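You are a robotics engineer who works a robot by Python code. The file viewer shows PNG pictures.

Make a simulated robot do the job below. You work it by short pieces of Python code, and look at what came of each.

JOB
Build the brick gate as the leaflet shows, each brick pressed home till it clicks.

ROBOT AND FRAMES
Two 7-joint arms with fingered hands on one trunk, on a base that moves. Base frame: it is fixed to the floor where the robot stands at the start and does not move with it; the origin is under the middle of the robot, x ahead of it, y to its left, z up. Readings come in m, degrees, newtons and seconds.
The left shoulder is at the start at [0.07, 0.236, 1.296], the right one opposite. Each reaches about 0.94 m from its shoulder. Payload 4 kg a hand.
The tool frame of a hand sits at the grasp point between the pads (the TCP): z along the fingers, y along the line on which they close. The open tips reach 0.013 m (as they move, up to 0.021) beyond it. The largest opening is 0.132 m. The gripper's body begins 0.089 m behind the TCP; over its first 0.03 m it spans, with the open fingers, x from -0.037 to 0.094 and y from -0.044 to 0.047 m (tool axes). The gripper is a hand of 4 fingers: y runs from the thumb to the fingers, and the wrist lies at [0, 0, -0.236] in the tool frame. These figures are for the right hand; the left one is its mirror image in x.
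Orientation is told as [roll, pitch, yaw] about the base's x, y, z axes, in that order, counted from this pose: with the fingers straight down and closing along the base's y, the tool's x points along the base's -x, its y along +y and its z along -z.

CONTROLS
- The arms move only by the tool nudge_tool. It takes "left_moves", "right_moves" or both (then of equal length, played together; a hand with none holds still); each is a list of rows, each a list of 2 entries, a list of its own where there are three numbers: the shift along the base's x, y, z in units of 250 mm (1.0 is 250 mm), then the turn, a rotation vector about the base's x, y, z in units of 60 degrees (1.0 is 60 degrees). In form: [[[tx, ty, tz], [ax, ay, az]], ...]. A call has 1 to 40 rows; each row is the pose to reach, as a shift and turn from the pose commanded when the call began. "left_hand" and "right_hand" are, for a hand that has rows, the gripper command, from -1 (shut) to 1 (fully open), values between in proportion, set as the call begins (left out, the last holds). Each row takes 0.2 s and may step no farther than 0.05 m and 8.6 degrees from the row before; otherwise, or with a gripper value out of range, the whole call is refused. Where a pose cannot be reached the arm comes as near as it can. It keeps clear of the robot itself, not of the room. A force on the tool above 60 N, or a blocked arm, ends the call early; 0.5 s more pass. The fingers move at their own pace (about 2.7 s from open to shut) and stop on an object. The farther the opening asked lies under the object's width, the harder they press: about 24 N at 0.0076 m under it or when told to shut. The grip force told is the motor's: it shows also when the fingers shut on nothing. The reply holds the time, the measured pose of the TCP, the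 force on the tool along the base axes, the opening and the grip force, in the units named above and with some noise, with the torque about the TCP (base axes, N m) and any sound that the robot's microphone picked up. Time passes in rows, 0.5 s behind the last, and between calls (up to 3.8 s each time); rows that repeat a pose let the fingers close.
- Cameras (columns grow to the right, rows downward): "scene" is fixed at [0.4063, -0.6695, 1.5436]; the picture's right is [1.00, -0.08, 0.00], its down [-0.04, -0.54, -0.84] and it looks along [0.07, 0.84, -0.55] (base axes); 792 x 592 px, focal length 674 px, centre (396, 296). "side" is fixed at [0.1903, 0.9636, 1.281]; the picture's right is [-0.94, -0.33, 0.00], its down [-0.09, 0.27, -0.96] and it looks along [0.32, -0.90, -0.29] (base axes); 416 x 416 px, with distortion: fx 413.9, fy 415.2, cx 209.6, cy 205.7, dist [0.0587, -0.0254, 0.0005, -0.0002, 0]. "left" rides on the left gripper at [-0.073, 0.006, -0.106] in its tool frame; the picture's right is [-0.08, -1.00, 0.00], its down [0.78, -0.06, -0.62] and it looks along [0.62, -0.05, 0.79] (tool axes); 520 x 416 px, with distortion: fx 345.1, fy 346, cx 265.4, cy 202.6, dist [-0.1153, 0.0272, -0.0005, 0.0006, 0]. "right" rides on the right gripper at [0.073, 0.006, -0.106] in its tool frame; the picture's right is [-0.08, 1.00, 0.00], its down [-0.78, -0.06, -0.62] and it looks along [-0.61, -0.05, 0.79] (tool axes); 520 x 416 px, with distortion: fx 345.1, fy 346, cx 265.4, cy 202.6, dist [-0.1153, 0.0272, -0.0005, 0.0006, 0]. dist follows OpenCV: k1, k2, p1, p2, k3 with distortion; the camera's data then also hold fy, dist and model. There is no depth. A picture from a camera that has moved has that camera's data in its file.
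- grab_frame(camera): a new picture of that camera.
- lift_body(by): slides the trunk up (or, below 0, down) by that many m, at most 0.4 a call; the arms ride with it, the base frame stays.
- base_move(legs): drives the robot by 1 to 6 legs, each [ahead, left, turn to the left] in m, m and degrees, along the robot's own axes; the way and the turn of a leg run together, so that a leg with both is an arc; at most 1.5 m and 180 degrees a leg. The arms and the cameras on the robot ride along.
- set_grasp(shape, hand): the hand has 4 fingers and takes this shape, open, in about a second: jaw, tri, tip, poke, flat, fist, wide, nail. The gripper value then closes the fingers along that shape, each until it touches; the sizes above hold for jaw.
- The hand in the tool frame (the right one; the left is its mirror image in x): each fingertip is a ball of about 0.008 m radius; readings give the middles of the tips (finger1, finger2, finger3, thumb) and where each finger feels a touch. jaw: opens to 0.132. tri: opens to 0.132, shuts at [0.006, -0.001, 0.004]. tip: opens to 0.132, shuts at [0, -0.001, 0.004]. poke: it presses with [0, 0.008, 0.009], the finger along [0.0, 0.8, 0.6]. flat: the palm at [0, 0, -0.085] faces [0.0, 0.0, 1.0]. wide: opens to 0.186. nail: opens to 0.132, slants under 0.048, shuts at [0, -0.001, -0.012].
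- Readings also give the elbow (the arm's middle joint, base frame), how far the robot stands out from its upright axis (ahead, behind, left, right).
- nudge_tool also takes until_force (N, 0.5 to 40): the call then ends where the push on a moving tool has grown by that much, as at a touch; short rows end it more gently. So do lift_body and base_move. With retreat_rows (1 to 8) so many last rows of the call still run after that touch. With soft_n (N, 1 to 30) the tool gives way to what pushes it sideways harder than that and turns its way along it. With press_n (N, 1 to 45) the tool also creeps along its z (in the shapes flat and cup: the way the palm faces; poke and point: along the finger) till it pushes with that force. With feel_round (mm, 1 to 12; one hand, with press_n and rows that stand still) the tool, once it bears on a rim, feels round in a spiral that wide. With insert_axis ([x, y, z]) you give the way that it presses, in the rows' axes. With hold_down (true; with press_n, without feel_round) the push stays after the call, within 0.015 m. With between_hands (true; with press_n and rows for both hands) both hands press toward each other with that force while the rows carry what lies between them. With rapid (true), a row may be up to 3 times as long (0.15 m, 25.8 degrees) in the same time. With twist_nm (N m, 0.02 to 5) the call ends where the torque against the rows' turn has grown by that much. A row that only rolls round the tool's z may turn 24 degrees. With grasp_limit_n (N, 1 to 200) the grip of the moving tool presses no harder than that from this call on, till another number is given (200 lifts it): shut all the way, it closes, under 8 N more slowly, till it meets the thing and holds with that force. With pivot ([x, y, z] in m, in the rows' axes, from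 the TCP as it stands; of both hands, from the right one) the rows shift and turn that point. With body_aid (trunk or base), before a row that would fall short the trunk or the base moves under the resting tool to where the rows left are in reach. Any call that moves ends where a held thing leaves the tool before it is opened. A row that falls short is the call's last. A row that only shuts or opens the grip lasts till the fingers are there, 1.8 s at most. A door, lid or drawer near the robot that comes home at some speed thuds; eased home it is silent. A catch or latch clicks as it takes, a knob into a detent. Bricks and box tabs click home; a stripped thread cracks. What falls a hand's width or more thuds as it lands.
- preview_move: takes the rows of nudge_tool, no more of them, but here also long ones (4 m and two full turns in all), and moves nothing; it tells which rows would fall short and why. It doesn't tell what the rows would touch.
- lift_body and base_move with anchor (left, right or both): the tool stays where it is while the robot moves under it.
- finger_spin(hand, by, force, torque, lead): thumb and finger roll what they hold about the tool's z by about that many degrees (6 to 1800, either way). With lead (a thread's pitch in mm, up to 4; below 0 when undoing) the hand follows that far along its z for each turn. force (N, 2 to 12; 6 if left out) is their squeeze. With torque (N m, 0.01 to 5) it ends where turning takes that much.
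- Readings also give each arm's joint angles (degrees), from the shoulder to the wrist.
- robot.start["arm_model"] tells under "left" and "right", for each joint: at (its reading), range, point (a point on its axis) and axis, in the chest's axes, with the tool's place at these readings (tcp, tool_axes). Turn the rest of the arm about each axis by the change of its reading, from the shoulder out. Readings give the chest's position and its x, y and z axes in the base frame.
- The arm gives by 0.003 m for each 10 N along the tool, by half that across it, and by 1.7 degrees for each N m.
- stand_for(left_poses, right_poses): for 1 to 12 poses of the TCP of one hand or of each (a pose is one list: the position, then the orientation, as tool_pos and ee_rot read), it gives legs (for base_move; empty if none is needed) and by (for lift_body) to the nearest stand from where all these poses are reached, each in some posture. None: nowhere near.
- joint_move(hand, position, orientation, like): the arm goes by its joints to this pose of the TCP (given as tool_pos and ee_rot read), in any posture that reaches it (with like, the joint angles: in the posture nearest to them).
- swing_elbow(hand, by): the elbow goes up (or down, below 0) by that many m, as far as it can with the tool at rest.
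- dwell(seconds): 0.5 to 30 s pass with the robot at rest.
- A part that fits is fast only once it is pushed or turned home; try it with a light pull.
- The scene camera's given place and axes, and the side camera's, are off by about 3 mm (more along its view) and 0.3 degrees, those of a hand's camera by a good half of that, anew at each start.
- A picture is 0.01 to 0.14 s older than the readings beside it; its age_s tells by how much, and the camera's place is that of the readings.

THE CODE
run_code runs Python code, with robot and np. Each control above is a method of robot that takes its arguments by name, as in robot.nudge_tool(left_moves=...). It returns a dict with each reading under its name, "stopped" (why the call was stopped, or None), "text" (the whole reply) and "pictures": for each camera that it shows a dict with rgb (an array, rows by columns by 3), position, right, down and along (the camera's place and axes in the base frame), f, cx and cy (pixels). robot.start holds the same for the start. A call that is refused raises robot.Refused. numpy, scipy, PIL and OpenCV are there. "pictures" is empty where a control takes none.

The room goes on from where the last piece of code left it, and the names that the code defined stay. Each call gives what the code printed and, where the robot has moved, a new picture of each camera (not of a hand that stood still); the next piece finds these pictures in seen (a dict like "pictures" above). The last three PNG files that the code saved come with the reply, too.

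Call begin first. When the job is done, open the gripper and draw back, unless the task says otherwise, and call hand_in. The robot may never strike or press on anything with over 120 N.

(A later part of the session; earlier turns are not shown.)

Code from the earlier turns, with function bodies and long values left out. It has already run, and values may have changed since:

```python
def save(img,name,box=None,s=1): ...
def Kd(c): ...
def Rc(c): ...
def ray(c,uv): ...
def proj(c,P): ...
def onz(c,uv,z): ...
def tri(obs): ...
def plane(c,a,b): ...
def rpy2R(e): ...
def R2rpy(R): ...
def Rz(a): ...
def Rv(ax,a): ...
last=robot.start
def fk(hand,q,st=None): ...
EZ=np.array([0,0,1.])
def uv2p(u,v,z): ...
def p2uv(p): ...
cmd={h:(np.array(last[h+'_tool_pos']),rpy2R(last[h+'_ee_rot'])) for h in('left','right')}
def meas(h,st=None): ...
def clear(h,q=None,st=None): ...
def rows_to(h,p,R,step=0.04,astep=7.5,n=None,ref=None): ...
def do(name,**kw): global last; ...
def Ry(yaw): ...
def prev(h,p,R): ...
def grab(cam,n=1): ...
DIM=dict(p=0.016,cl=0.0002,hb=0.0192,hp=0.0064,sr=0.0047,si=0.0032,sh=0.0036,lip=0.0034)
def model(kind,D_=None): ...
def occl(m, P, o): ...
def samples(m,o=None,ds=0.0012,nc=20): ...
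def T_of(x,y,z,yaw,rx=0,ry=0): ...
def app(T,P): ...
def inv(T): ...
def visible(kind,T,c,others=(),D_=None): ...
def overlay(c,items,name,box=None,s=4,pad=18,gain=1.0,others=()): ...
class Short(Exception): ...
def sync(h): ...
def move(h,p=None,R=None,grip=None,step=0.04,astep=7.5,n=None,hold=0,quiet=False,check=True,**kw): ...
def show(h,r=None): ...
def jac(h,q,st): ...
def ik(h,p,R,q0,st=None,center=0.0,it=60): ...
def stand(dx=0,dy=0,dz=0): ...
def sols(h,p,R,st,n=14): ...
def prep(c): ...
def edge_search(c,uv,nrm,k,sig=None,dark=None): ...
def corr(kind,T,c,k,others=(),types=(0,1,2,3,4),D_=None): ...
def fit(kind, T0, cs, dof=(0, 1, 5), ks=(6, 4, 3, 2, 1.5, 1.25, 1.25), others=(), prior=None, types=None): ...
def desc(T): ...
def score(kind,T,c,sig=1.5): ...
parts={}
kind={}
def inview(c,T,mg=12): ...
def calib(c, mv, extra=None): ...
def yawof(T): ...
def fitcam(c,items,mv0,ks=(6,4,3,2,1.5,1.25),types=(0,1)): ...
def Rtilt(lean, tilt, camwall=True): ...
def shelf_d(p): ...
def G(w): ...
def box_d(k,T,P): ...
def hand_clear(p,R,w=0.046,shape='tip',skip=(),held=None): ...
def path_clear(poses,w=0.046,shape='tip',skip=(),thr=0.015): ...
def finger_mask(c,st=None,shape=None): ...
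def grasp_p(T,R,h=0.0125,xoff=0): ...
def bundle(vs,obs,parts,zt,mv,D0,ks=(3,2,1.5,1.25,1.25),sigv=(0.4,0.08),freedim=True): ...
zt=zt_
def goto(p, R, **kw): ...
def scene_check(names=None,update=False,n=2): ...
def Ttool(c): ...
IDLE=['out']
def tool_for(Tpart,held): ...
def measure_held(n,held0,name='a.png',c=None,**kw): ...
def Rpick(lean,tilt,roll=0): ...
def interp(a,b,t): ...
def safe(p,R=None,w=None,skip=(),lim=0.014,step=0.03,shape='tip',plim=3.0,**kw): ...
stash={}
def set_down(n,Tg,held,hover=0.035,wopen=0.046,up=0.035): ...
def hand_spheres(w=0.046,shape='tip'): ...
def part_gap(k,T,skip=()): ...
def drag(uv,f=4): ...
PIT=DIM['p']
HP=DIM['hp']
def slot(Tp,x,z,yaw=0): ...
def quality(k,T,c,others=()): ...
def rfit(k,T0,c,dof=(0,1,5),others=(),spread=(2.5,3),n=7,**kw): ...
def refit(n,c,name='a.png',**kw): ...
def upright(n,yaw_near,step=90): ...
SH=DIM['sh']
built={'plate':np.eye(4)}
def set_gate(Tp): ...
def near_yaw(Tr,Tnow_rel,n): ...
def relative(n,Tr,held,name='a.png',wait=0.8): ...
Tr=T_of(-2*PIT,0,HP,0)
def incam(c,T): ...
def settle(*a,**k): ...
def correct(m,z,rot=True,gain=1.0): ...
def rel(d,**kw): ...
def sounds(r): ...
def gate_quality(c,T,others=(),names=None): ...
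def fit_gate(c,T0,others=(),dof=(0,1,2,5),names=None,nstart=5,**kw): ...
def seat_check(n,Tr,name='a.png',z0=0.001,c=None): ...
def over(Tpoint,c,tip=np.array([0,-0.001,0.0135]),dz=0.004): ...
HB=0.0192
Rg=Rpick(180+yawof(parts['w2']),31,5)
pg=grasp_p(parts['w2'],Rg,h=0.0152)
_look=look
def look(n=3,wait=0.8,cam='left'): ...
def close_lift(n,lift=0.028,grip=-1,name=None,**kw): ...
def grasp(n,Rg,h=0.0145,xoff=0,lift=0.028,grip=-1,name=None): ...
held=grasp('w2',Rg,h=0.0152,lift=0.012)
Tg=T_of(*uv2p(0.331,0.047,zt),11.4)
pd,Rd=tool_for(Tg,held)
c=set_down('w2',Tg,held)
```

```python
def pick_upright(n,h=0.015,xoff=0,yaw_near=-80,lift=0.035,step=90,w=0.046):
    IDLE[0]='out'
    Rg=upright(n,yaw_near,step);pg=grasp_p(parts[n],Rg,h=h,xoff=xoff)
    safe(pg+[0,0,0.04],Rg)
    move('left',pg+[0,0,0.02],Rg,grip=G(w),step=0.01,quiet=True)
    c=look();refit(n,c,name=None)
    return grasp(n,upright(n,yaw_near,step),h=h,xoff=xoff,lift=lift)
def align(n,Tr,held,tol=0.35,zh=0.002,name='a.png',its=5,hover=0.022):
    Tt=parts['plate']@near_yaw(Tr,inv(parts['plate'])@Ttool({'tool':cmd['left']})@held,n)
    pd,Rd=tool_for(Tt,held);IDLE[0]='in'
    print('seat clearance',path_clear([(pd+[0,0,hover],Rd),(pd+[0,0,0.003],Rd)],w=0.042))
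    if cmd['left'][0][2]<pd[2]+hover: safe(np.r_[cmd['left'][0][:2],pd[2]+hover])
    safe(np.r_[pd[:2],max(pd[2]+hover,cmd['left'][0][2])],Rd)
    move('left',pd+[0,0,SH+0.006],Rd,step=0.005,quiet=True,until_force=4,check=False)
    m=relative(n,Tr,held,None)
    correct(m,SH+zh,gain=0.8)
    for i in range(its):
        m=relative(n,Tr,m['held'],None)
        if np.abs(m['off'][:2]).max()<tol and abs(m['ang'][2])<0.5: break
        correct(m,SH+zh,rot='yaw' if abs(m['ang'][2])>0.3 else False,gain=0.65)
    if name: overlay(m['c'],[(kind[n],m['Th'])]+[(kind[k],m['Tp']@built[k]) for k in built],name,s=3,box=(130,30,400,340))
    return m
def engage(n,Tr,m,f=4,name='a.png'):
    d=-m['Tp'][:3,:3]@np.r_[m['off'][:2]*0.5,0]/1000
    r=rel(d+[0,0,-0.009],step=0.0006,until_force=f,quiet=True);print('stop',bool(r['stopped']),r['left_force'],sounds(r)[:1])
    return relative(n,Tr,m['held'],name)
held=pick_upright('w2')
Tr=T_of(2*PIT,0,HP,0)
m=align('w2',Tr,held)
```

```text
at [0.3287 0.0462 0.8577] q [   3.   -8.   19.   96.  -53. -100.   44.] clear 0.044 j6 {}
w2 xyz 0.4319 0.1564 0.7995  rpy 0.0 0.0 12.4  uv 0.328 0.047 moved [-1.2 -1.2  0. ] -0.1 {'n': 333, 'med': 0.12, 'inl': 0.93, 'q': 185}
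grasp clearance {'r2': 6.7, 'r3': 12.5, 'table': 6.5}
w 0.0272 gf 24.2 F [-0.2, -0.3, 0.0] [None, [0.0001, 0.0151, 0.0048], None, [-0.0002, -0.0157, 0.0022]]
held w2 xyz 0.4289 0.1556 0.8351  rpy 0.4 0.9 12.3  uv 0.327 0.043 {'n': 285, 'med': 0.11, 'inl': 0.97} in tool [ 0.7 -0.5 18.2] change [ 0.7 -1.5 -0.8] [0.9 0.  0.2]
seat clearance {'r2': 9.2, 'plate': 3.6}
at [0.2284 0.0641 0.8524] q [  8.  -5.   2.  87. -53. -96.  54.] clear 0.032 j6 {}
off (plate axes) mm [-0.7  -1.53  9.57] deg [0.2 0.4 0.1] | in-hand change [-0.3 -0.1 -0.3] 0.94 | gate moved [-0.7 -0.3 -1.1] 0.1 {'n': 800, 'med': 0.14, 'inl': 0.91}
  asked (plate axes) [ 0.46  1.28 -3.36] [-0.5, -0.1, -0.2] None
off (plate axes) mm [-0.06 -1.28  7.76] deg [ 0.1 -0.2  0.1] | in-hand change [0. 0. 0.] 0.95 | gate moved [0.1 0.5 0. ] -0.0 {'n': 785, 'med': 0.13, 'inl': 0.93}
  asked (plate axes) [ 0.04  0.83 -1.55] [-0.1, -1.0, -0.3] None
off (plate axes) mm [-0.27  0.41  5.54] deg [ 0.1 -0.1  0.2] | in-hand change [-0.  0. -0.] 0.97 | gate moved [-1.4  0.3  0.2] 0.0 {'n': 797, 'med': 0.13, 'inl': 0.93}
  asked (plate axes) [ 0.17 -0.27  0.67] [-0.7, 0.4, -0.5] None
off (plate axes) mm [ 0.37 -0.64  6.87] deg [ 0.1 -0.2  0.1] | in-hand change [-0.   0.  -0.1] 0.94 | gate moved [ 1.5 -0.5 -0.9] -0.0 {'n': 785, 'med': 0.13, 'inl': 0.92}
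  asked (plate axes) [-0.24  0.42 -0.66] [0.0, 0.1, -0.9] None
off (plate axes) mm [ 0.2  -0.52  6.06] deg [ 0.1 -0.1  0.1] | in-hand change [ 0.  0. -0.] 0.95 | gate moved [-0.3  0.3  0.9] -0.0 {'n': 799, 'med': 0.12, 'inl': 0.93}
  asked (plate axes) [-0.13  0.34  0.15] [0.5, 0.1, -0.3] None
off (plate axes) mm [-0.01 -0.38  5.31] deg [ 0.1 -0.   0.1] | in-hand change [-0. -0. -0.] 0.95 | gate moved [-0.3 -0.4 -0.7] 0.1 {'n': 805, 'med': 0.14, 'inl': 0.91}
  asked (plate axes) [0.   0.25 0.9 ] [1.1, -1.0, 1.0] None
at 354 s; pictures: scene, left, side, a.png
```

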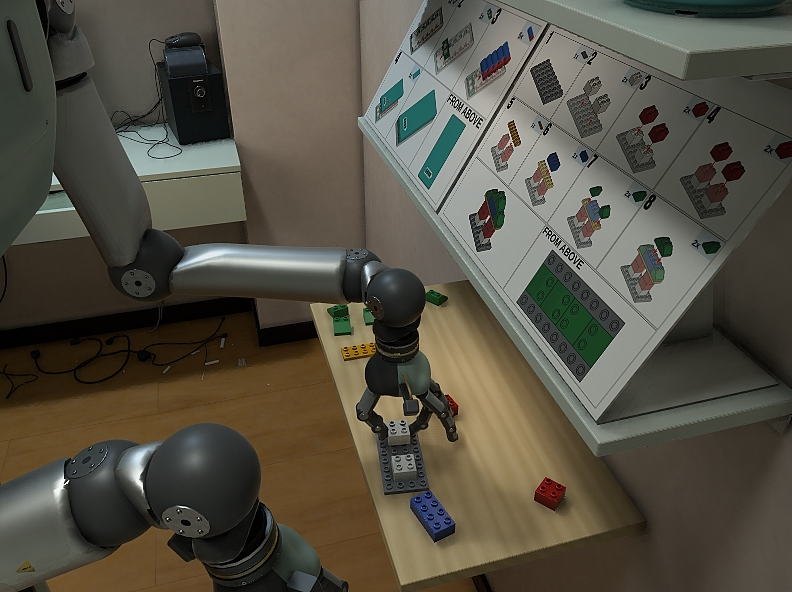

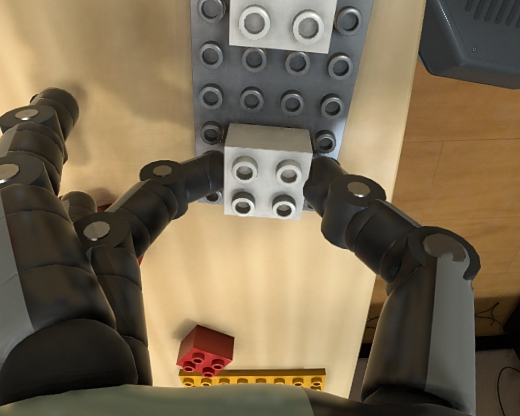

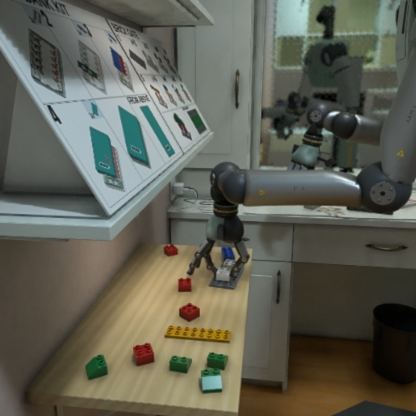

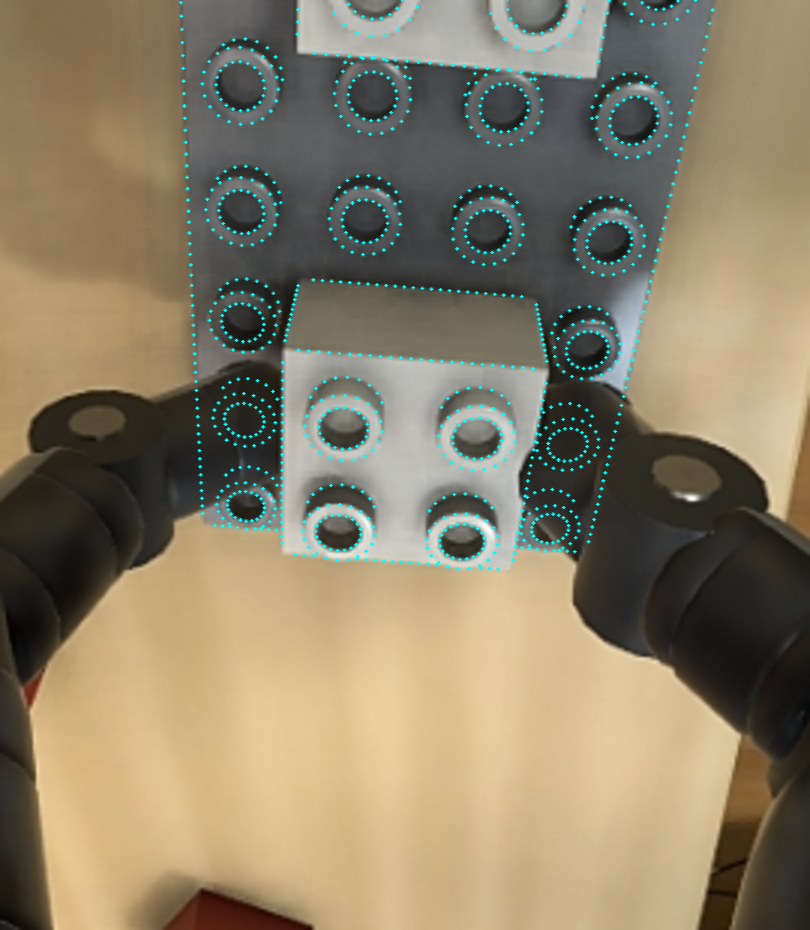

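```python
def correct(m,z,rot=True,gain=1.0):
    Tt=m['Tt'].copy();Tt[2,3]+=z;Th=m['Th']
    dR=Tt[:3,:3]@Th[:3,:3].T if rot else np.eye(3)
    if rot=='yaw': dR=Rz(yawof(Tt)-yawof(Th))
    p,R=cmd['left'];pm=m['c']['tool'][0]
    dp=(Tt[:3,3]+dR@(pm-Th[:3,3]))-pm;dp[:2]*=gain;dp[2]=min(dp[2],0)
    move('left',p+dp,dR@R,step=0.0015,astep=1,hold=2,quiet=True,check=False,until_force=4)
    print('  asked (plate axes)',(m['Tp'][:3,:3].T@dp*1000).round(2),last['left_force'],last['stopped'] and 'TOUCH')
m=relative('w2',Tr,m['held'],None)
correct(m,SH+0.001,rot=False,gain=0.3)
m=relative('w2',Tr,m['held'],None)
m=engage('w2',Tr,m)
```

```text
off (plate axes) mm [ 0.55 -0.42  6.29] deg [ 0.2 -0.2  0.1] | in-hand change [ 0. -0.  0.] 0.95 | gate moved [ 0.3 -0.6 -0.7] -0.1 {'n': 794, 'med': 0.14, 'inl': 0.93}
  asked (plate axes) [-0.17  0.13 -1.08] [0.6, 0.3, -0.1] None
off (plate axes) mm [-0.62 -0.12  4.53] deg [ 0.2 -0.1  0.1] | in-hand change [ 0. -0.  0.] 0.95 | gate moved [-0.4  0.3  0.1] -0.1 {'n': 804, 'med': 0.13, 'inl': 0.92}
stop True [0.0, -0.6, 0.0] ["stopped in row 7 (left hand): the force on the tool changed by as much as was asked; the commanded pose now lies on the row's line, as far along as the tool got"]
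off (plate axes) mm [0.18 0.   3.12] deg [ 0.  -0.2  0.1] | in-hand change [ 0.  0. -0.] 0.96 | gate moved [-0.3 -1.3 -0.6] 0.1 {'n': 803, 'med': 0.14, 'inl': 0.93}
at 359 s; pictures: scene, left, side, a.png
```

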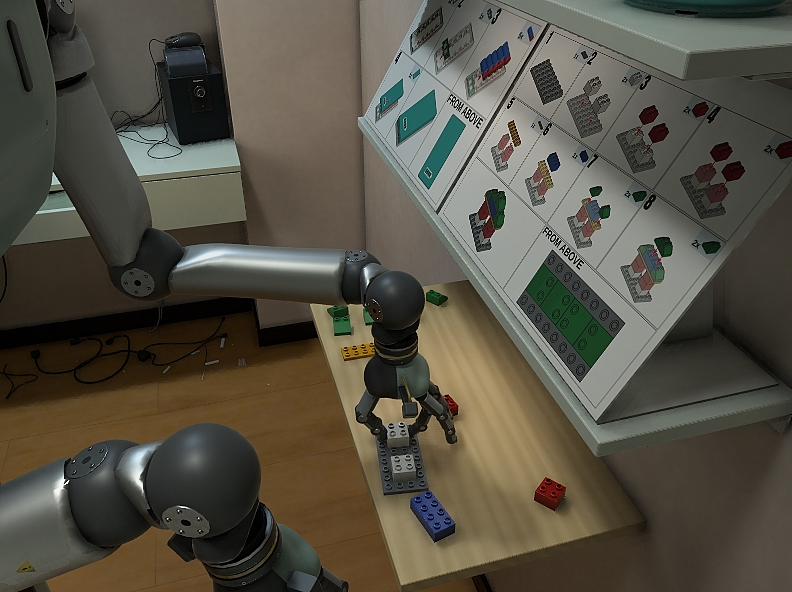

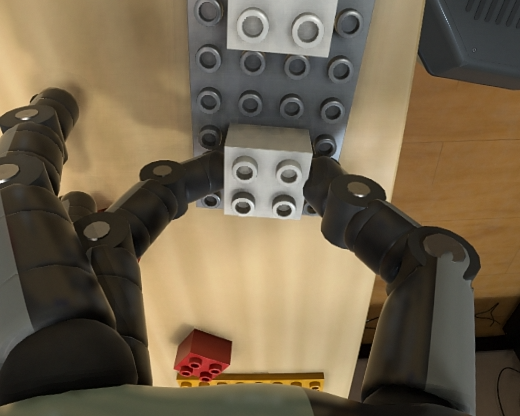

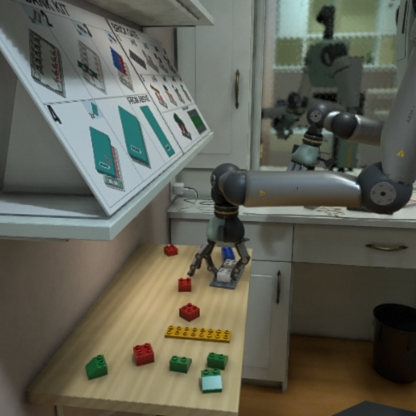

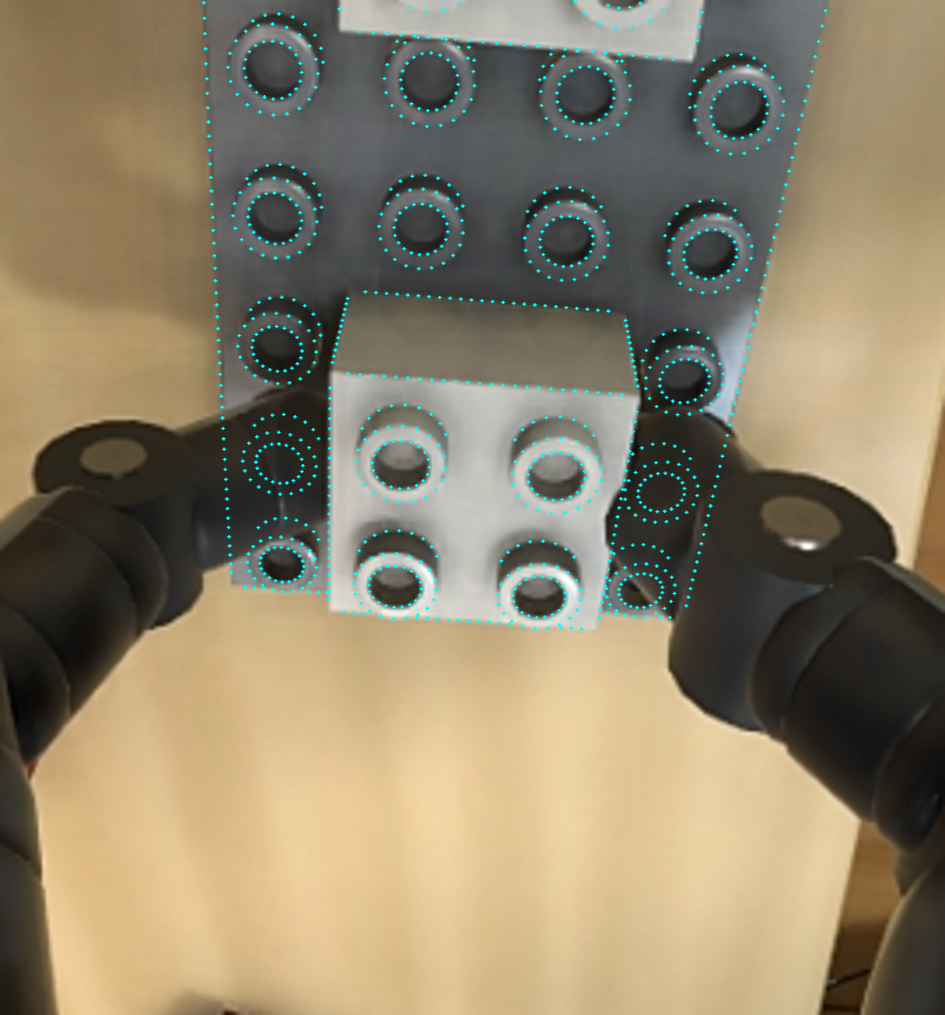

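```python
def heard(r): return [l for l in r['text'].split('\n') if l.startswith('heard')]
def release(n,Tr,f=12,up=0.028,w=0.042,name=None):
    if f: r=rel([0,0,-0.009],step=0.0008,until_force=f,quiet=True);print('seat',r['left_force'],heard(r))
    r=move('left',grip=G(w),hold=4,quiet=True);print('open',r['left_force'],r['left_gripper_width'],heard(r))
    rel([0,0,up],step=0.006,quiet=True)
    return seat_check(n,Tr,name)
def press_top(pt,c,forces=(38,),close=True):
    if close: move('left',grip=-1,hold=8,quiet=True)
    d=pt+[0,0,0.004]-(cmd['left'][0]+cmd['left'][1]@np.array([0,-0.001,0.0135]))
    rel(d,step=0.005,quiet=True,until_force=3)
    r=rel([0,0,-0.012],step=0.001,until_force=3,quiet=True);z0=meas('left')[0][2];H_=heard(r)
    for f in forces:
        r=rel([0,0,-0.027],step=0.0008,until_force=f,quiet=True);H_+=heard(r)
        print('press',f,'reached' if r['stopped'] else 'NOT reached',r['left_force'],'sank %.1f'%((z0-meas('left')[0][2])*1000),heard(r))
        if heard(r): break
    return H_
def finish(n,Tr,name='a.png',up=0.016):
    rel([0,0,up],step=0.004,quiet=True)
    move('left',grip=G(0.046),hold=6,quiet=True)
    return seat_check(n,Tr,name)
s_=release('w2',Tr)
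H_=press_top(app(s_['Tp']@Tr,np.array([0,0,HB+SH+0.003])),s_['c'],(20,25,30,35,39))
s_=finish('w2',Tr)
```

```text
seat [-0.3, -1.0, 2.4] []
open [-0.3, -0.1, 0.1] 0.0435 []
w2 z,tilt only off mm [0.   0.   2.78] deg [ 0.2  0.4 -0. ] | w2 free off mm [ 0.23 -0.03  2.51] deg [ 0.1  0.2 -0.1] | 0.98 gate xyz 0.4667 0.0322 0.7993  rpy 0.0 0.0 93.2  uv 0.199 0.056 {'n': 969, 'med': 0.14, 'inl': 0.89}
press 20 reached [0.1, -0.1, 2.6] sank 3.0 ['heard: click']
w2 z,tilt only off mm [0.   0.   0.14] deg [ 0.  -0.1  0. ] | w2 free off mm [ 0.   -0.08  0.14] deg [-0.2 -0.1 -0.1] | 0.95 gate xyz 0.4658 0.0304 0.7986  rpy 0.0 0.0 93.4  uv 0.197 0.055 {'n': 995, 'med': 0.14, 'inl': 0.91}
at 381 s; pictures: scene, left, side, a.png
```

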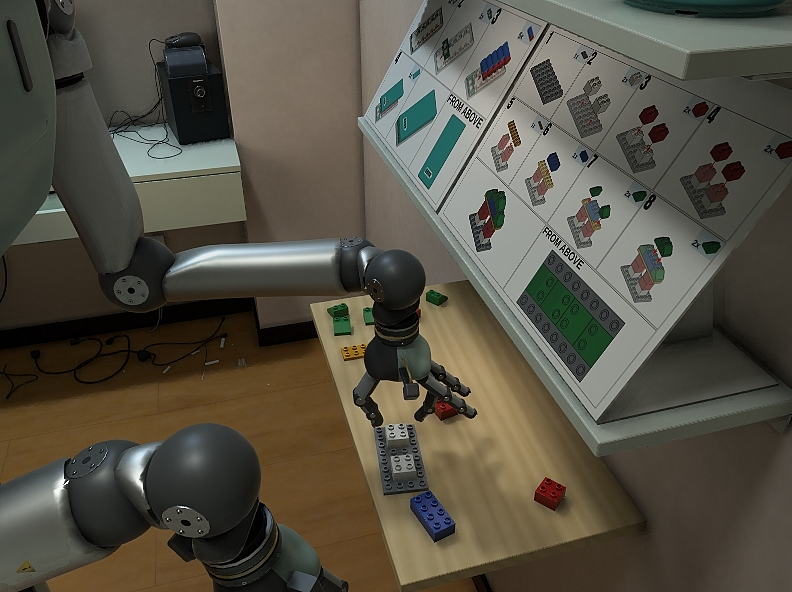

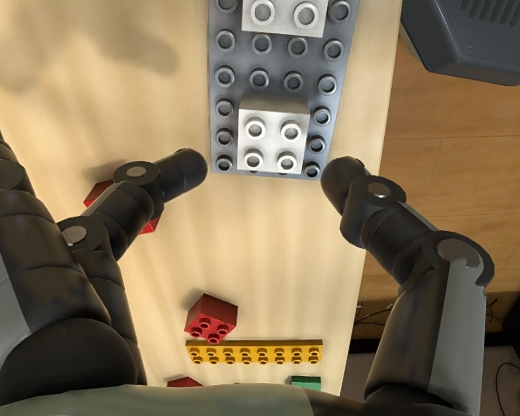

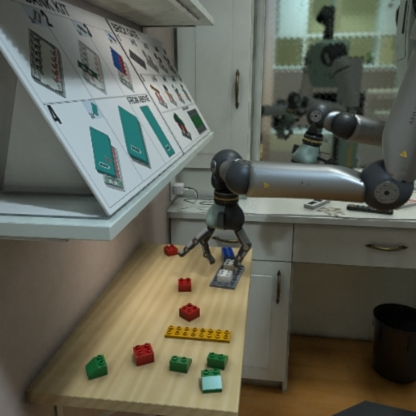

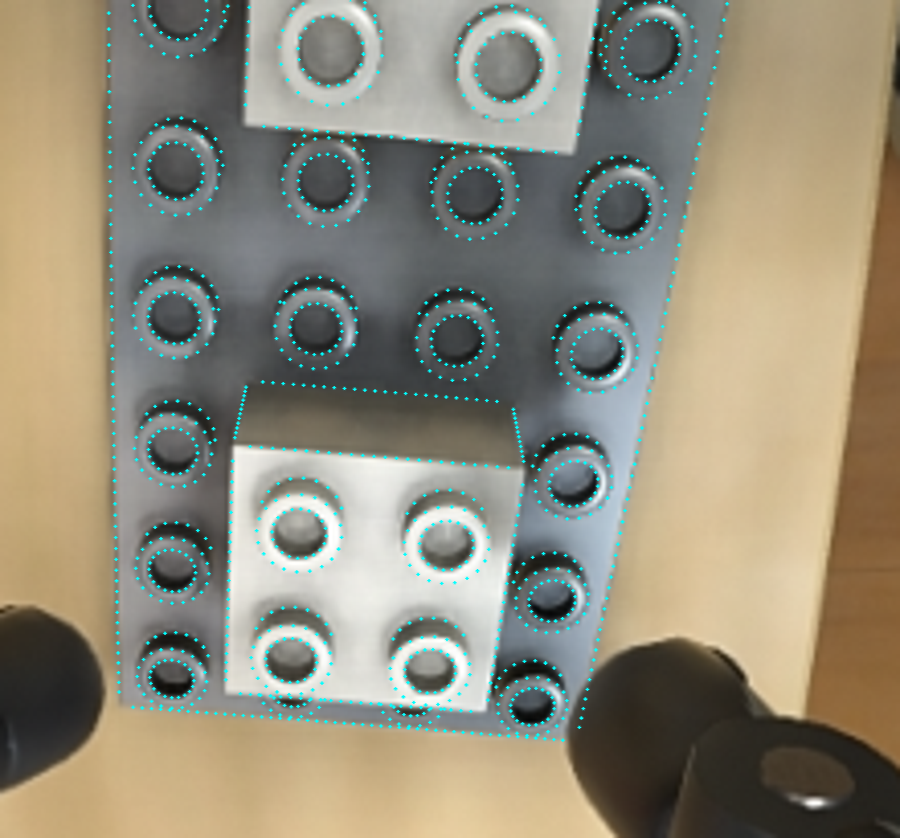

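```python
built['w2']=Tr.copy();set_gate(parts['plate'])
def Rgen(yaw,tilt,roll):
    # tilt>0: the wrist leans away from the camera side; roll>0 raises the finger side
    R=Ry(yaw)@Rv([0,1,0],-tilt);d=np.cross(R[:,1],EZ);R2=Rv(d,roll)@R
    return R2 if (R2[2,1]>0)==(roll>0) else Rv(d,-roll)@R
print(R2rpy(Rgen(20,21,4)),R2rpy(Rpick(200,21,4)))
def options(n,h=0.015,xoff=0,step=90,hover=0.025,tilts=(-31,-25,-20,-14,0,14,20,25,31)):
    IDLE[0]='in';o=[]
    for yaw in np.arange(0,360,step)+yawof(parts[n]):
        yaw=(yaw+260)%360-260
        for tilt in tilts:
            R=Rgen(yaw,tilt,min(5,abs(tilt)/5));p=grasp_p(parts[n],R,h=h,xoff=xoff)
            a=hand_clear(p,R,skip=(n,));b=hand_clear(p+[0,0,hover],R,skip=(n,));sh=min(a.pop('shelf'),b['shelf']);tb=a.pop('table')
            if sh>0.018 and min(a.values())>0.002:
                q,e,mg=ik('left',p,R,[10,5,-15,85,0,-80,np.clip(yaw+100,-160,160)],center=0.3)
                o.append((round(yaw),tilt,'shelf',round(sh*1000),'table',round(tb*1000),min(a,key=a.get),round(min(a.values())*1000),'ik',round(e,3),round(mg),min(clear('left',q).values())))
    for x in o: print('  ',*x)
for n in('r2','r3','r4','r1'):
    print(n);options(n)
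```

```text
[  4.2836 -20.9464  18.4662] [  4.2836 -20.9464  18.4662]
r2
   23 -31 shelf 21 table 1 r3 14 ik 0.032 17 -0.046
   23 20 shelf 28 table 4 r3 5 ik 0.0 25 0.045
   23 25 shelf 47 table 3 r3 6 ik 0.0 27 0.064
   23 31 shelf 72 table 1 r3 5 ik 0.0 29 0.087
   -157 -31 shelf 79 table 1 w2 30 ik 0.0 42 0.093
   -157 -25 shelf 54 table 3 r2 40 ik 0.0 39 0.069
   -157 -20 shelf 33 table 4 r2 40 ik 0.0 35 0.05
   -157 31 shelf 21 table 1 r2 40 ik 0.025 18 -0.036
   -67 -31 shelf 21 table 1 plate 11 ik 0.0 22 0.025
   -67 31 shelf 25 table 1 plate 16 ik 0.0 20 0.048
r3
   65 20 shelf 22 table 4 yel 9 ik 0.0 24 0.04
   65 25 shelf 34 table 3 yel 11 ik 0.0 21 0.052
   65 31 shelf 52 table 1 yel 10 ik 0.0 17 0.07
   -205 -31 shelf 77 table 1 yel 8 ik 0.0 26 0.092
   -205 -25 shelf 55 table 3 yel 9 ik 0.0 21 0.07
   -205 -20 shelf 39 table 4 yel 10 ik 0.0 21 0.054
   -205 -14 shelf 21 table 5 yel 11 ik 0.0 25 0.037
   -205 31 shelf 21 table 1 yel 14 ik 0.0 18 -0.033
   -115 -31 shelf 76 table 1 r2 15 ik 0.0 37 0.091
   -115 -25 shelf 60 table 3 r2 17 ik 0.0 38 0.074
   -115 -20 shelf 44 table 4 r2 19 ik 0.0 37 0.058
   -115 -14 shelf 24 table 5 r2 20 ik 0.0 34 0.04
   -115 31 shelf 21 table 1 yel 12 ik 0.0 16 0.038
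   -25 -31 shelf 21 table 1 yel 15 ik 0.0 14 0.005
r4
   41 -31 shelf 21 table 1 g3 24 ik 0.071 3 -0.048
   41 25 shelf 20 table 3 g3 8 ik 0.0 30 0.042
   41 31 shelf 42 table 1 g3 6 ik 0.0 30 0.062
   -139 -31 shelf 55 table 1 g3 12 ik 0.0 46 0.073
   -139 -25 shelf 33 table 3 g3 15 ik 0.0 43 0.052
   -139 31 shelf 21 table 1 g3 28 ik 0.07 17 -0.029
r1
   49 31 shelf 21 table 1 r1 40 ik 0.094 0 0.036
   -221 -31 shelf 21 table 1 r1 40 ik 0.0 25 -0.012
   -221 31 shelf 21 table 1 wall 18 ik 0.171 5 -0.028
   -131 -31 shelf 21 table 1 wall 34 ik 0.01 8 0.028
   -131 31 shelf 21 table 1 wall 21 ik 0.097 10 -0.067
   -41 -31 shelf 21 table 1 wall 7 ik 0.164 5 -0.009
   -41 31 shelf 21 table 1 wall 18 ik 0.0 23 0.02
at 381 s; pictures: none, as the robot has not moved
```

```python
def fetch(n,yaw_near,tilt,via=(),h=0.015,xoff=0,lift=0.028,hover=0.024,step=90):
    IDLE[0]='out';y=yawof(parts[n]);y+=step*round((yaw_near-y)/step);roll=min(4,abs(tilt)/6)
    Rg=Rgen(y,tilt,roll);pg=grasp_p(parts[n],Rg,h=h,xoff=xoff)
    for p_ in via: safe(uv2p(*p_),Rg)
    safe(pg+[0,0,hover],Rg,skip=(n,))
    c=look();refit(n,c,name=None)
    y=yawof(parts[n]);y+=step*round((yaw_near-y)/step);Rg=Rgen(y,tilt,roll)
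    return grasp(n,Rg,h=h,xoff=xoff,lift=lift),Rg
def stage_options(n,held,Rg,us=np.arange(0.33,0.42,0.01),dys=range(-60,121,15),v=0.05,step=90,top=4,yaw_near=-80):
    IDLE[0]='in';o=[]
    for u in us:
        for dy in dys:
            R=Rz(dy)@Rg;Th=np.eye(4);Th[:3,:3]=R;Th=Th@held;p=uv2p(u,v,zt)-Th[:3,3];Tg=T_of(*uv2p(u,v,zt),yawof(Th))
            a=hand_clear(p,R);a.pop('table');y=yawof(Tg);y+=step*round((yaw_near-y)/step);R2=Ry(y)
            b=hand_clear(grasp_p(Tg,R2,h=0.015),R2);b.pop('table')
            o.append((round(min(min(a.values()),min(b.values()),0.025)*1000-abs(dy)*0.02-abs(y-yaw_near)*0.05,1),round(u,3),dy,round(y),min(a,key=a.get),round(min(a.values())*1000),min(b,key=b.get),round(min(b.values())*1000),p,R,Tg))
    o.sort(key=lambda x:-x[0])
    for x in o[:top]: print('  ',x[:8])
    return o[0][8:]
def put(n,pd,Rd,Tg,hover=0.035,wopen=0.046,up=0.035):
    IDLE[0]='in';safe(pd+[0,0,hover],Rd)
    move('left',pd+[0,0,0.007],Rd,step=0.008,quiet=True,until_force=4,check=False)
    r=move('left',pd-[0,0,0.004],Rd,step=0.0012,until_force=2.5,quiet=True)
    print('touch at',((meas('left')[0]-pd)*1000).round(1),r['left_force'],bool(r['stopped']))
    r=move('left',grip=G(wopen),hold=4,quiet=True);print(r['left_gripper_width'],r['left_force'],heard(r))
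    parts[n]=Tg.copy();IDLE[0]='out'
    move('left',cmd['left'][0]+[0,0,up],step=0.01,quiet=True)
    c=look();refit(n,c,name=None);return c
safe(uv2p(0.26,0.05,0.875))
held,Rg=fetch('r3',-115,-20,via=[(0.37,0.08,0.865)])
st_=stage_options('r3',held,Rg)
```

```text
at [0.2595 0.0505 0.8733] q [   4.   -9.    9.   95.  -53. -101.   46.] clear 0.046 j6 {}
at [0.3729 0.0801 0.8654] q [  4.  19. -10.  97. -60. -89.  45.] clear 0.069 j6 {}
at [0.3963 0.1147 0.8412] q [ 11.  27. -19.  88. -55. -78.  47.] clear 0.038 j5 {}
r3 xyz 0.4884 0.2368 0.7995  rpy 0.0 0.0 65.4  uv 0.395 0.118 moved [ 0.9 -0.2  0. ] 0.1 {'n': 311, 'med': 0.16, 'inl': 0.81, 'q': 158}
grasp clearance {'table': 3.1}
w 0.0285 gf 24.1 F [0.0, -0.7, -0.1] [None, [0.0, 0.0164, 0.0035], None, [0.0012, -0.0159, 0.0024]]
held r3 xyz 0.4887 0.2373 0.8254  rpy -0.7 -0.4 65.5  uv 0.396 0.118 {'n': 266, 'med': 0.11, 'inl': 0.94} in tool [-5.8 -0.5 19.8] change [-0.6 -0.6  1.7] [-0.3  0.3 -0.3]
   (np.float64(24.2), np.float64(0.37), 30, -84, 'r2', 32, 'r2', 35)
   (np.float64(24.2), np.float64(0.38), 30, -84, 'r2', 41, 'yel', 42)
   (np.float64(24.2), np.float64(0.39), 30, -84, 'yel', 38, 'yel', 33)
   (np.float64(23.7), np.float64(0.39), 15, -99, 'r2', 30, 'r2', 34)
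at 393 s; pictures: scene, left, side
```

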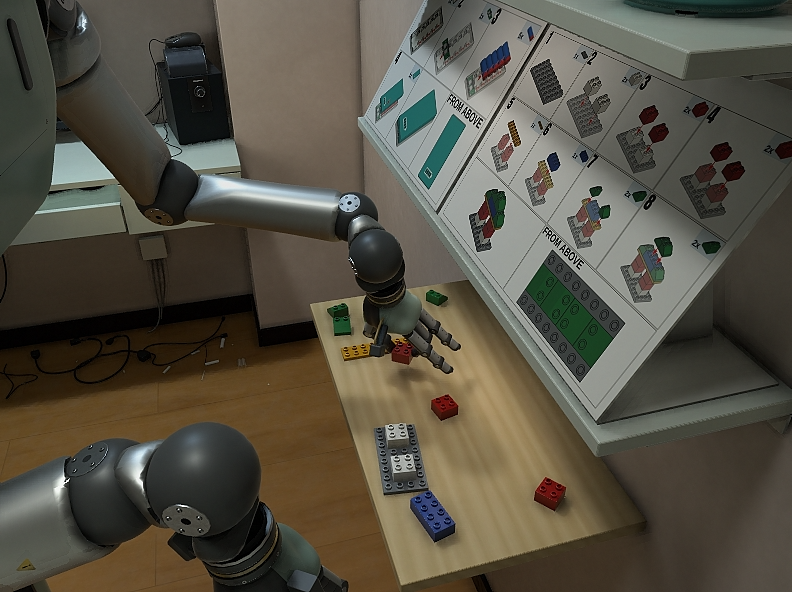

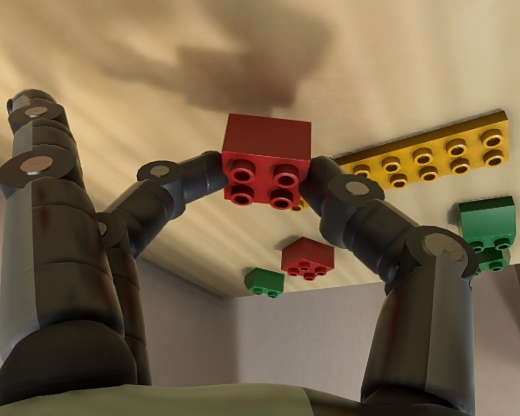

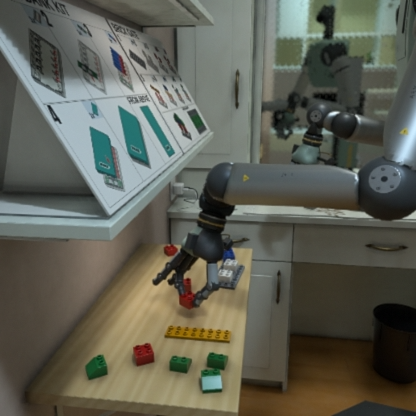

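```python
c=put('r3',*st_)
held=pick_upright('r3')
Tr=T_of(-2*PIT,0,HP+HB,0)
def align(n,Tr,held,tol=0.45,name='a.png',hover=0.02,zs=(0.0040,0.0028,0.0019,0.0012,0.0012)):
    Tt=parts['plate']@near_yaw(Tr,inv(parts['plate'])@Ttool({'tool':cmd['left']})@held,n)
    pd,Rd=tool_for(Tt,held);IDLE[0]='in'
    print('seat clearance',path_clear([(pd+[0,0,hover],Rd),(pd+[0,0,0.003],Rd)],w=0.042))
    if cmd['left'][0][2]<pd[2]+hover: safe(np.r_[cmd['left'][0][:2],pd[2]+hover])
    safe(np.r_[pd[:2],max(pd[2]+hover,cmd['left'][0][2])],Rd)
    move('left',pd+[0,0,SH+0.008],Rd,step=0.004,quiet=True,until_force=4,check=False)
    m=relative(n,Tr,held,None)
    for i,z in enumerate(zs):
        correct(m,SH+z,rot=True if i==0 else ('yaw' if abs(m['ang'][2])>0.3 else False),gain=0.9 if i==0 else 0.65)
        m=relative(n,Tr,m['held'],None)
        if i>0 and np.abs(m['off'][:2]).max()<tol and abs(m['ang'][2])<0.5: break
    if name: overlay(m['c'],[(kind[n],m['Th'])]+[(kind[k],m['Tp']@built[k]) for k in built],name,s=3,box=(130,30,400,340))
    return m
m=align('r3',Tr,held)
```

```text
at [0.3679 0.0496 0.8557] q [   3.   12.   -8.   95.  -50. -101.   61.] clear 0.063 j6 {}
touch at [ 1.6 -0.5 -0.7] [0.1, -0.4, 1.1] False
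0.0464 [0.3, -0.5, -0.6] []
r3 xyz 0.4264 0.1971 0.7995  rpy 0.0 0.0 95.6  uv 0.369 0.049 moved [-0.5 -1.5  0. ] 0.0 {'n': 320, 'med': 0.13, 'inl': 0.92, 'q': 184}
at [0.3681 0.0488 0.8565] q [   4.   -7.   25.   95.  -54. -100.   33.] clear 0.041 j6 {}
r3 xyz 0.4269 0.1960 0.7995  rpy 0.0 0.0 95.0  uv 0.367 0.050 moved [ 0.5 -1.1  0. ] -0.5 {'n': 315, 'med': 0.24, 'inl': 0.72, 'q': 132}
grasp clearance {'table': 6.5}
w 0.0273 gf 24.1 F [-0.7, 0.0, -0.2] [None, [0.0, 0.0165, 0.0047], None, [0.0006, -0.0162, 0.0034]]
held r3 xyz 0.4262 0.1960 0.8353  rpy 0.6 -0.3 95.3  uv 0.368 0.049 {'n': 284, 'med': 0.13, 'inl': 0.94} in tool [ 0.7  0.2 20.3] change [ 0.7 -0.8  1.3] [ 0.8  0.3 -0.3]
seat clearance {'w1': 11.5}
at [0.3688 0.0489 0.8631] q [   4.   -9.   27.   96.  -57. -102.   34.] clear 0.042 j6 {}
at [0.1666 0.051  0.8645] q [  9.  -7.  -7.  87. -46. -98.  56.] clear 0.042 j6 {}
off (plate axes) mm [-0.16 -0.21 12.14] deg [0.1 0.1 0.5] | in-hand change [-0.1 -0.  -0.1] 0.94 | gate moved [-0.3  0.  -1.2] -0.0 {'n': 1215, 'med': 0.1, 'inl': 0.93}
  asked (plate axes) [ 0.12  0.22 -3.94] [0.0, 0.7, -0.8] None
off (plate axes) mm [-0.26 -1.    8.11] deg [-0.1  0.1 -0.1] | in-hand change [-0.  0. -0.] 0.93 | gate moved [-1.1  0.5 -1.1] 0.0 {'n': 1208, 'med': 0.11, 'inl': 0.94}
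  asked (plate axes) [ 0.17  0.65 -1.11] [-0.7, 0.4, -0.5] None
off (plate axes) mm [-0.37 -0.45  7.08] deg [0.1 0.2 0. ] | in-hand change [-0.1 -0.  -0.1] 0.93 | gate moved [0.6 1.1 0.1] 0.1 {'n': 1210, 'med': 0.11, 'inl': 0.93}
at 423 s; pictures: scene, left, side, a.png
```

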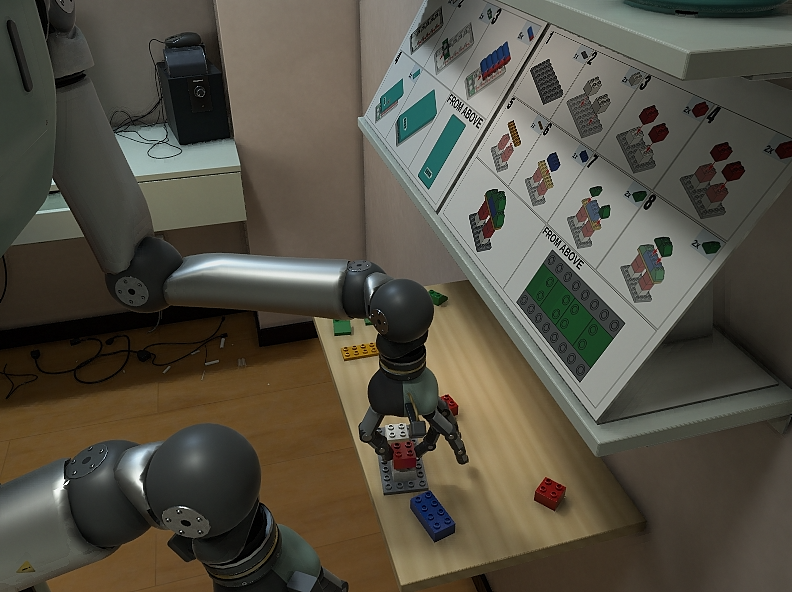

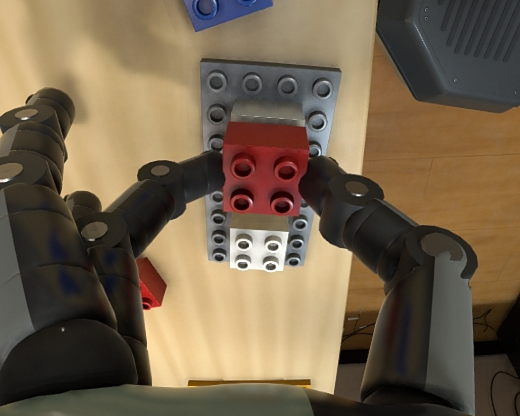

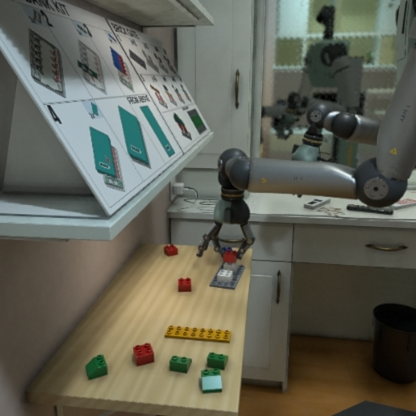

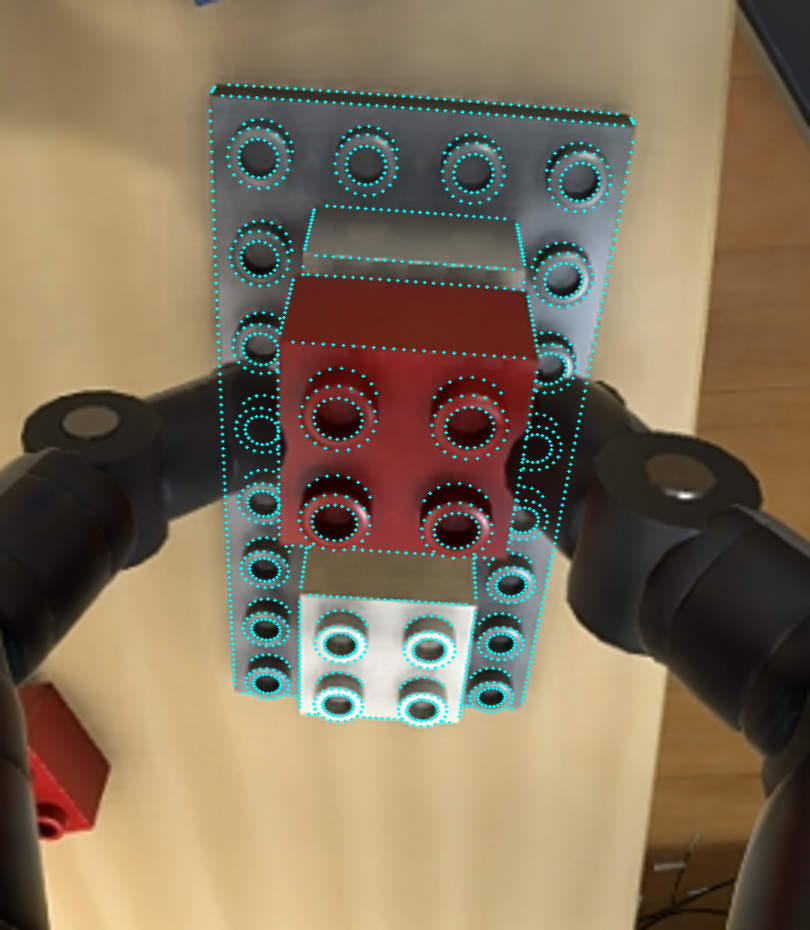

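```python
def install(n,Tr,m,forces=(24,30,38),px=0.0):
    if m['off'][2]>6.2:
        correct(m,SH+0.0012,rot=False,gain=0.65);m=relative(n,Tr,m['held'],None)
    m=engage(n,Tr,m,name=None)
    if np.abs(m['off'][:2]).max()>0.8 or m['off'][2]>4.0 or np.abs(m['ang']).max()>2:
        overlay(m['c'],[(kind[n],m['Th'])]+[(kind[k],m['Tp']@built[k]) for k in built],'a.png',s=3,box=(130,30,400,340));print('NOT ENGAGED');return m,False
    s_=release(n,Tr,f=10)
    hh=(HP if kind[n]=='p28' else HB)+SH+0.003
    H_=press_top(app(s_['Tp']@Tr,np.array([px,0,hh])),s_['c'],forces)
    s_=finish(n,Tr)
    if H_: built[n]=Tr.copy();set_gate(parts['plate'])
    return m,bool(H_)
m,ok=install('r3',Tr,m);print(ok)
```

```text
asked (plate axes) [ 0.24  0.29 -1.67] [-0.1, -0.5, -0.8] None
off (plate axes) mm [ 0.53 -0.48  4.99] deg [0.2 0.2 0. ] | in-hand change [ 0. -0.  0.] 0.92 | gate moved [ 0.3 -1.7 -0.3] -0.1 {'n': 1220, 'med': 0.11, 'inl': 0.94}
stop True [0.9, 0.0, 0.8] ["stopped in row 8 (left hand): the force on the tool changed by as much as was asked; the commanded pose now lies on the row's line, as far along as the tool got"]
off (plate axes) mm [ 0.38 -0.04  2.81] deg [ 0.  -0.1  0. ] | in-hand change [ 0.1  0.1 -0. ] 0.92 | gate moved [-0.1  0.3  0.4] -0.2 {'n': 1226, 'med': 0.1, 'inl': 0.93}
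seat [0.6, -0.4, 3.2] []
open [-0.4, 0.4, -0.8] 0.0437 []
r3 z,tilt only off mm [0.   0.   2.46] deg [ 0.  -0.6 -0. ] | r3 free off mm [0.31 0.04 2.08] deg [ 0.1 -0.9  0. ] | 0.84 gate xyz 0.4648 0.0312 0.7991  rpy 0.0 0.0 93.3  uv 0.198 0.054 {'n': 1476, 'med': 0.11, 'inl': 0.93}
press 24 reached [0.0, -0.5, 3.1] sank 4.7 ['heard: click']
r3 z,tilt only off mm [ 0.  0. -0.] deg [0.1 0.  0. ] | r3 free off mm [ 0.32 -0.08 -0.49] deg [-0.2 -0.2 -0. ] | 0.85 gate xyz 0.4623 0.0331 0.7988  rpy 0.0 0.0 92.8  uv 0.201 0.052 {'n': 1488, 'med': 0.11, 'inl': 0.93}
True
at 450 s; pictures: scene, left, side, a.png
```

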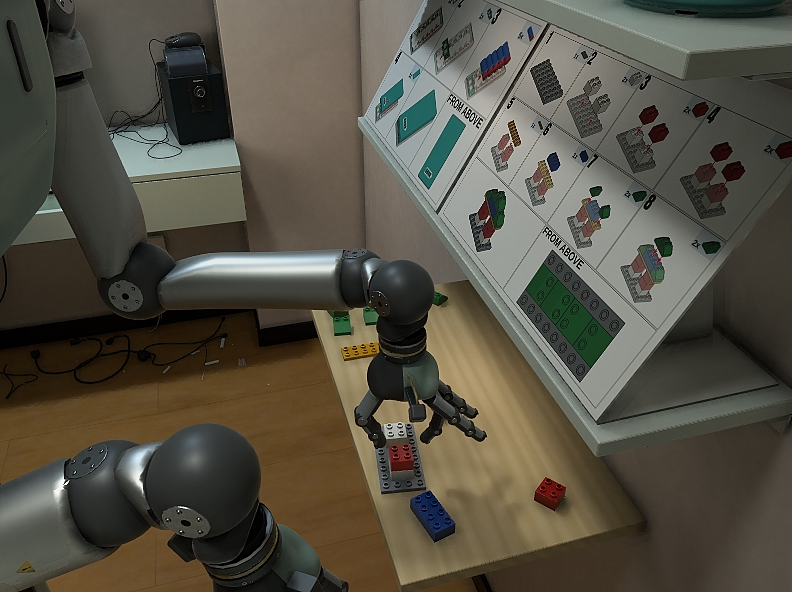

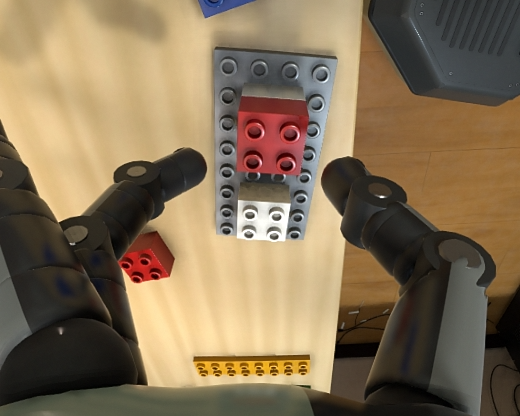

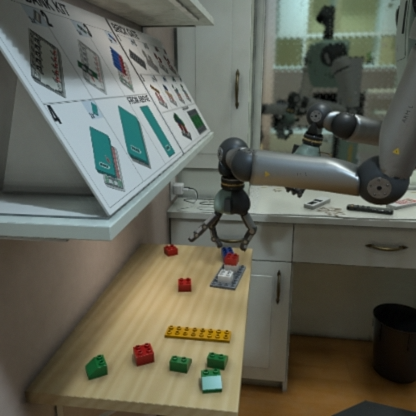

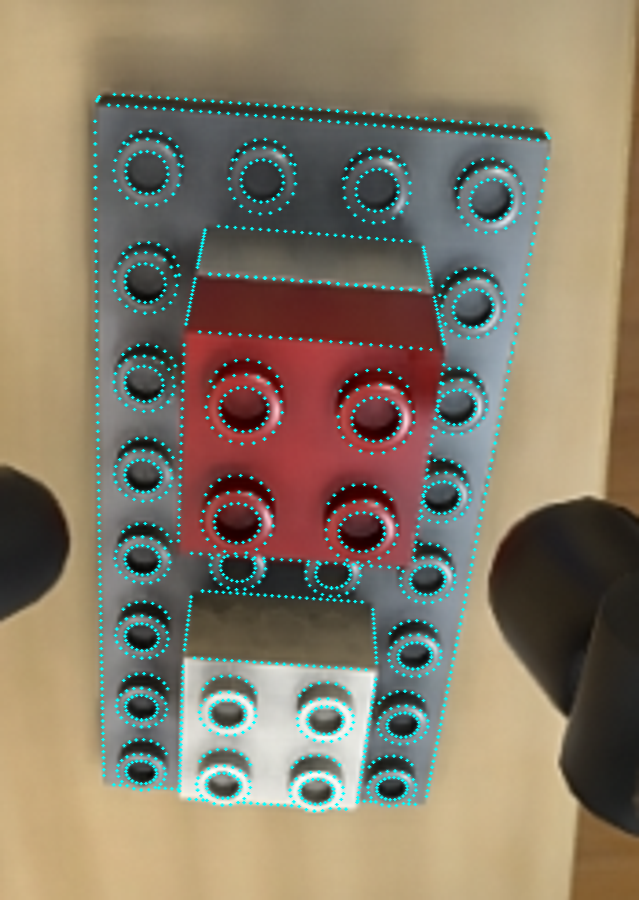

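```python
safe(uv2p(0.22,0.05,0.89))
safe(uv2p(0.30,0.07,0.88),Rgen(-120,-15,2))
held,Rg=fetch('r2',-157,-23,via=[(0.29,0.11,0.865)])
st_=stage_options('r2',held,Rg)
safe(uv2p(0.33,0.11,0.855),interp(cmd['left'],st_[:2],0.5)[1])
c=put('r2',*st_)
```

```text
at [0.2212 0.0503 0.8898] q [   5.   -9.    2.   96.  -43. -103.   42.] clear 0.041 body {}
at [0.3029 0.0706 0.8802] q [  4.   8.  -6.  99. -55. -96.  30.] clear 0.061 body {}
at [0.2896 0.1139 0.8664] q [ 15.  33. -36.  98. -48. -67.  20.] clear 0.064 j5 {}
at [0.2772 0.1531 0.8398] q [ 21.  31. -42.  86. -40. -62.  14.] clear 0.036 j5 {}
r2 xyz 0.5450 0.1269 0.7995  rpy 0.0 0.0 23.0  uv 0.276 0.152 moved [ 0.7 -0.5  0. ] -0.3 {'n': 303, 'med': 0.16, 'inl': 0.77, 'q': 112}
grasp clearance {'table': 2.6}
w 0.0267 gf 23.9 F [-1.3, -0.4, 0.0] [None, [-0.0001, 0.015, 0.0054], None, [-0.0002, -0.0169, 0.0033]]
held r2 xyz 0.5467 0.1318 0.8275  rpy -0.9 0.4 22.8  uv 0.281 0.154 {'n': 266, 'med': 0.15, 'inl': 0.9} in tool [-1.9 -1.3 20.5] change [ 4.  -1.3  2.7] [-0.7 -0.3 -0.1]
   (np.float64(23.4), np.float64(0.33), 75, -82, 'r3', 31, 'plate', 45)
   (np.float64(23.4), np.float64(0.34), 75, -82, 'r3', 37, 'plate', 53)
   (np.float64(23.4), np.float64(0.35), 75, -82, 'r3', 43, 'shelf', 54)
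   (np.float64(23.4), np.float64(0.36), 75, -82, 'w2', 44, 'shelf', 54)
at [0.328  0.1082 0.8554] q [ 10.  24. -27.  93. -36. -85.  33.] clear 0.057 j6 {}
at [0.3225 0.0473 0.8548] q [   7.   16.  -27.   94.  -20. -102.   52.] clear 0.066 j6 {}
touch at [-0.2 -2.1 -1.2] [-1.0, -0.7, 0.4] True
0.0468 [1.0, 0.0, -0.4] []
r2 xyz 0.4336 0.1572 0.7995  rpy 0.0 0.0 98.3  uv 0.328 0.048 moved [-1.2 -2.2  0. ] 0.4 {'n': 306, 'med': 0.13, 'inl': 0.87, 'q': 169}
at 476 s; pictures: scene, left, side
```

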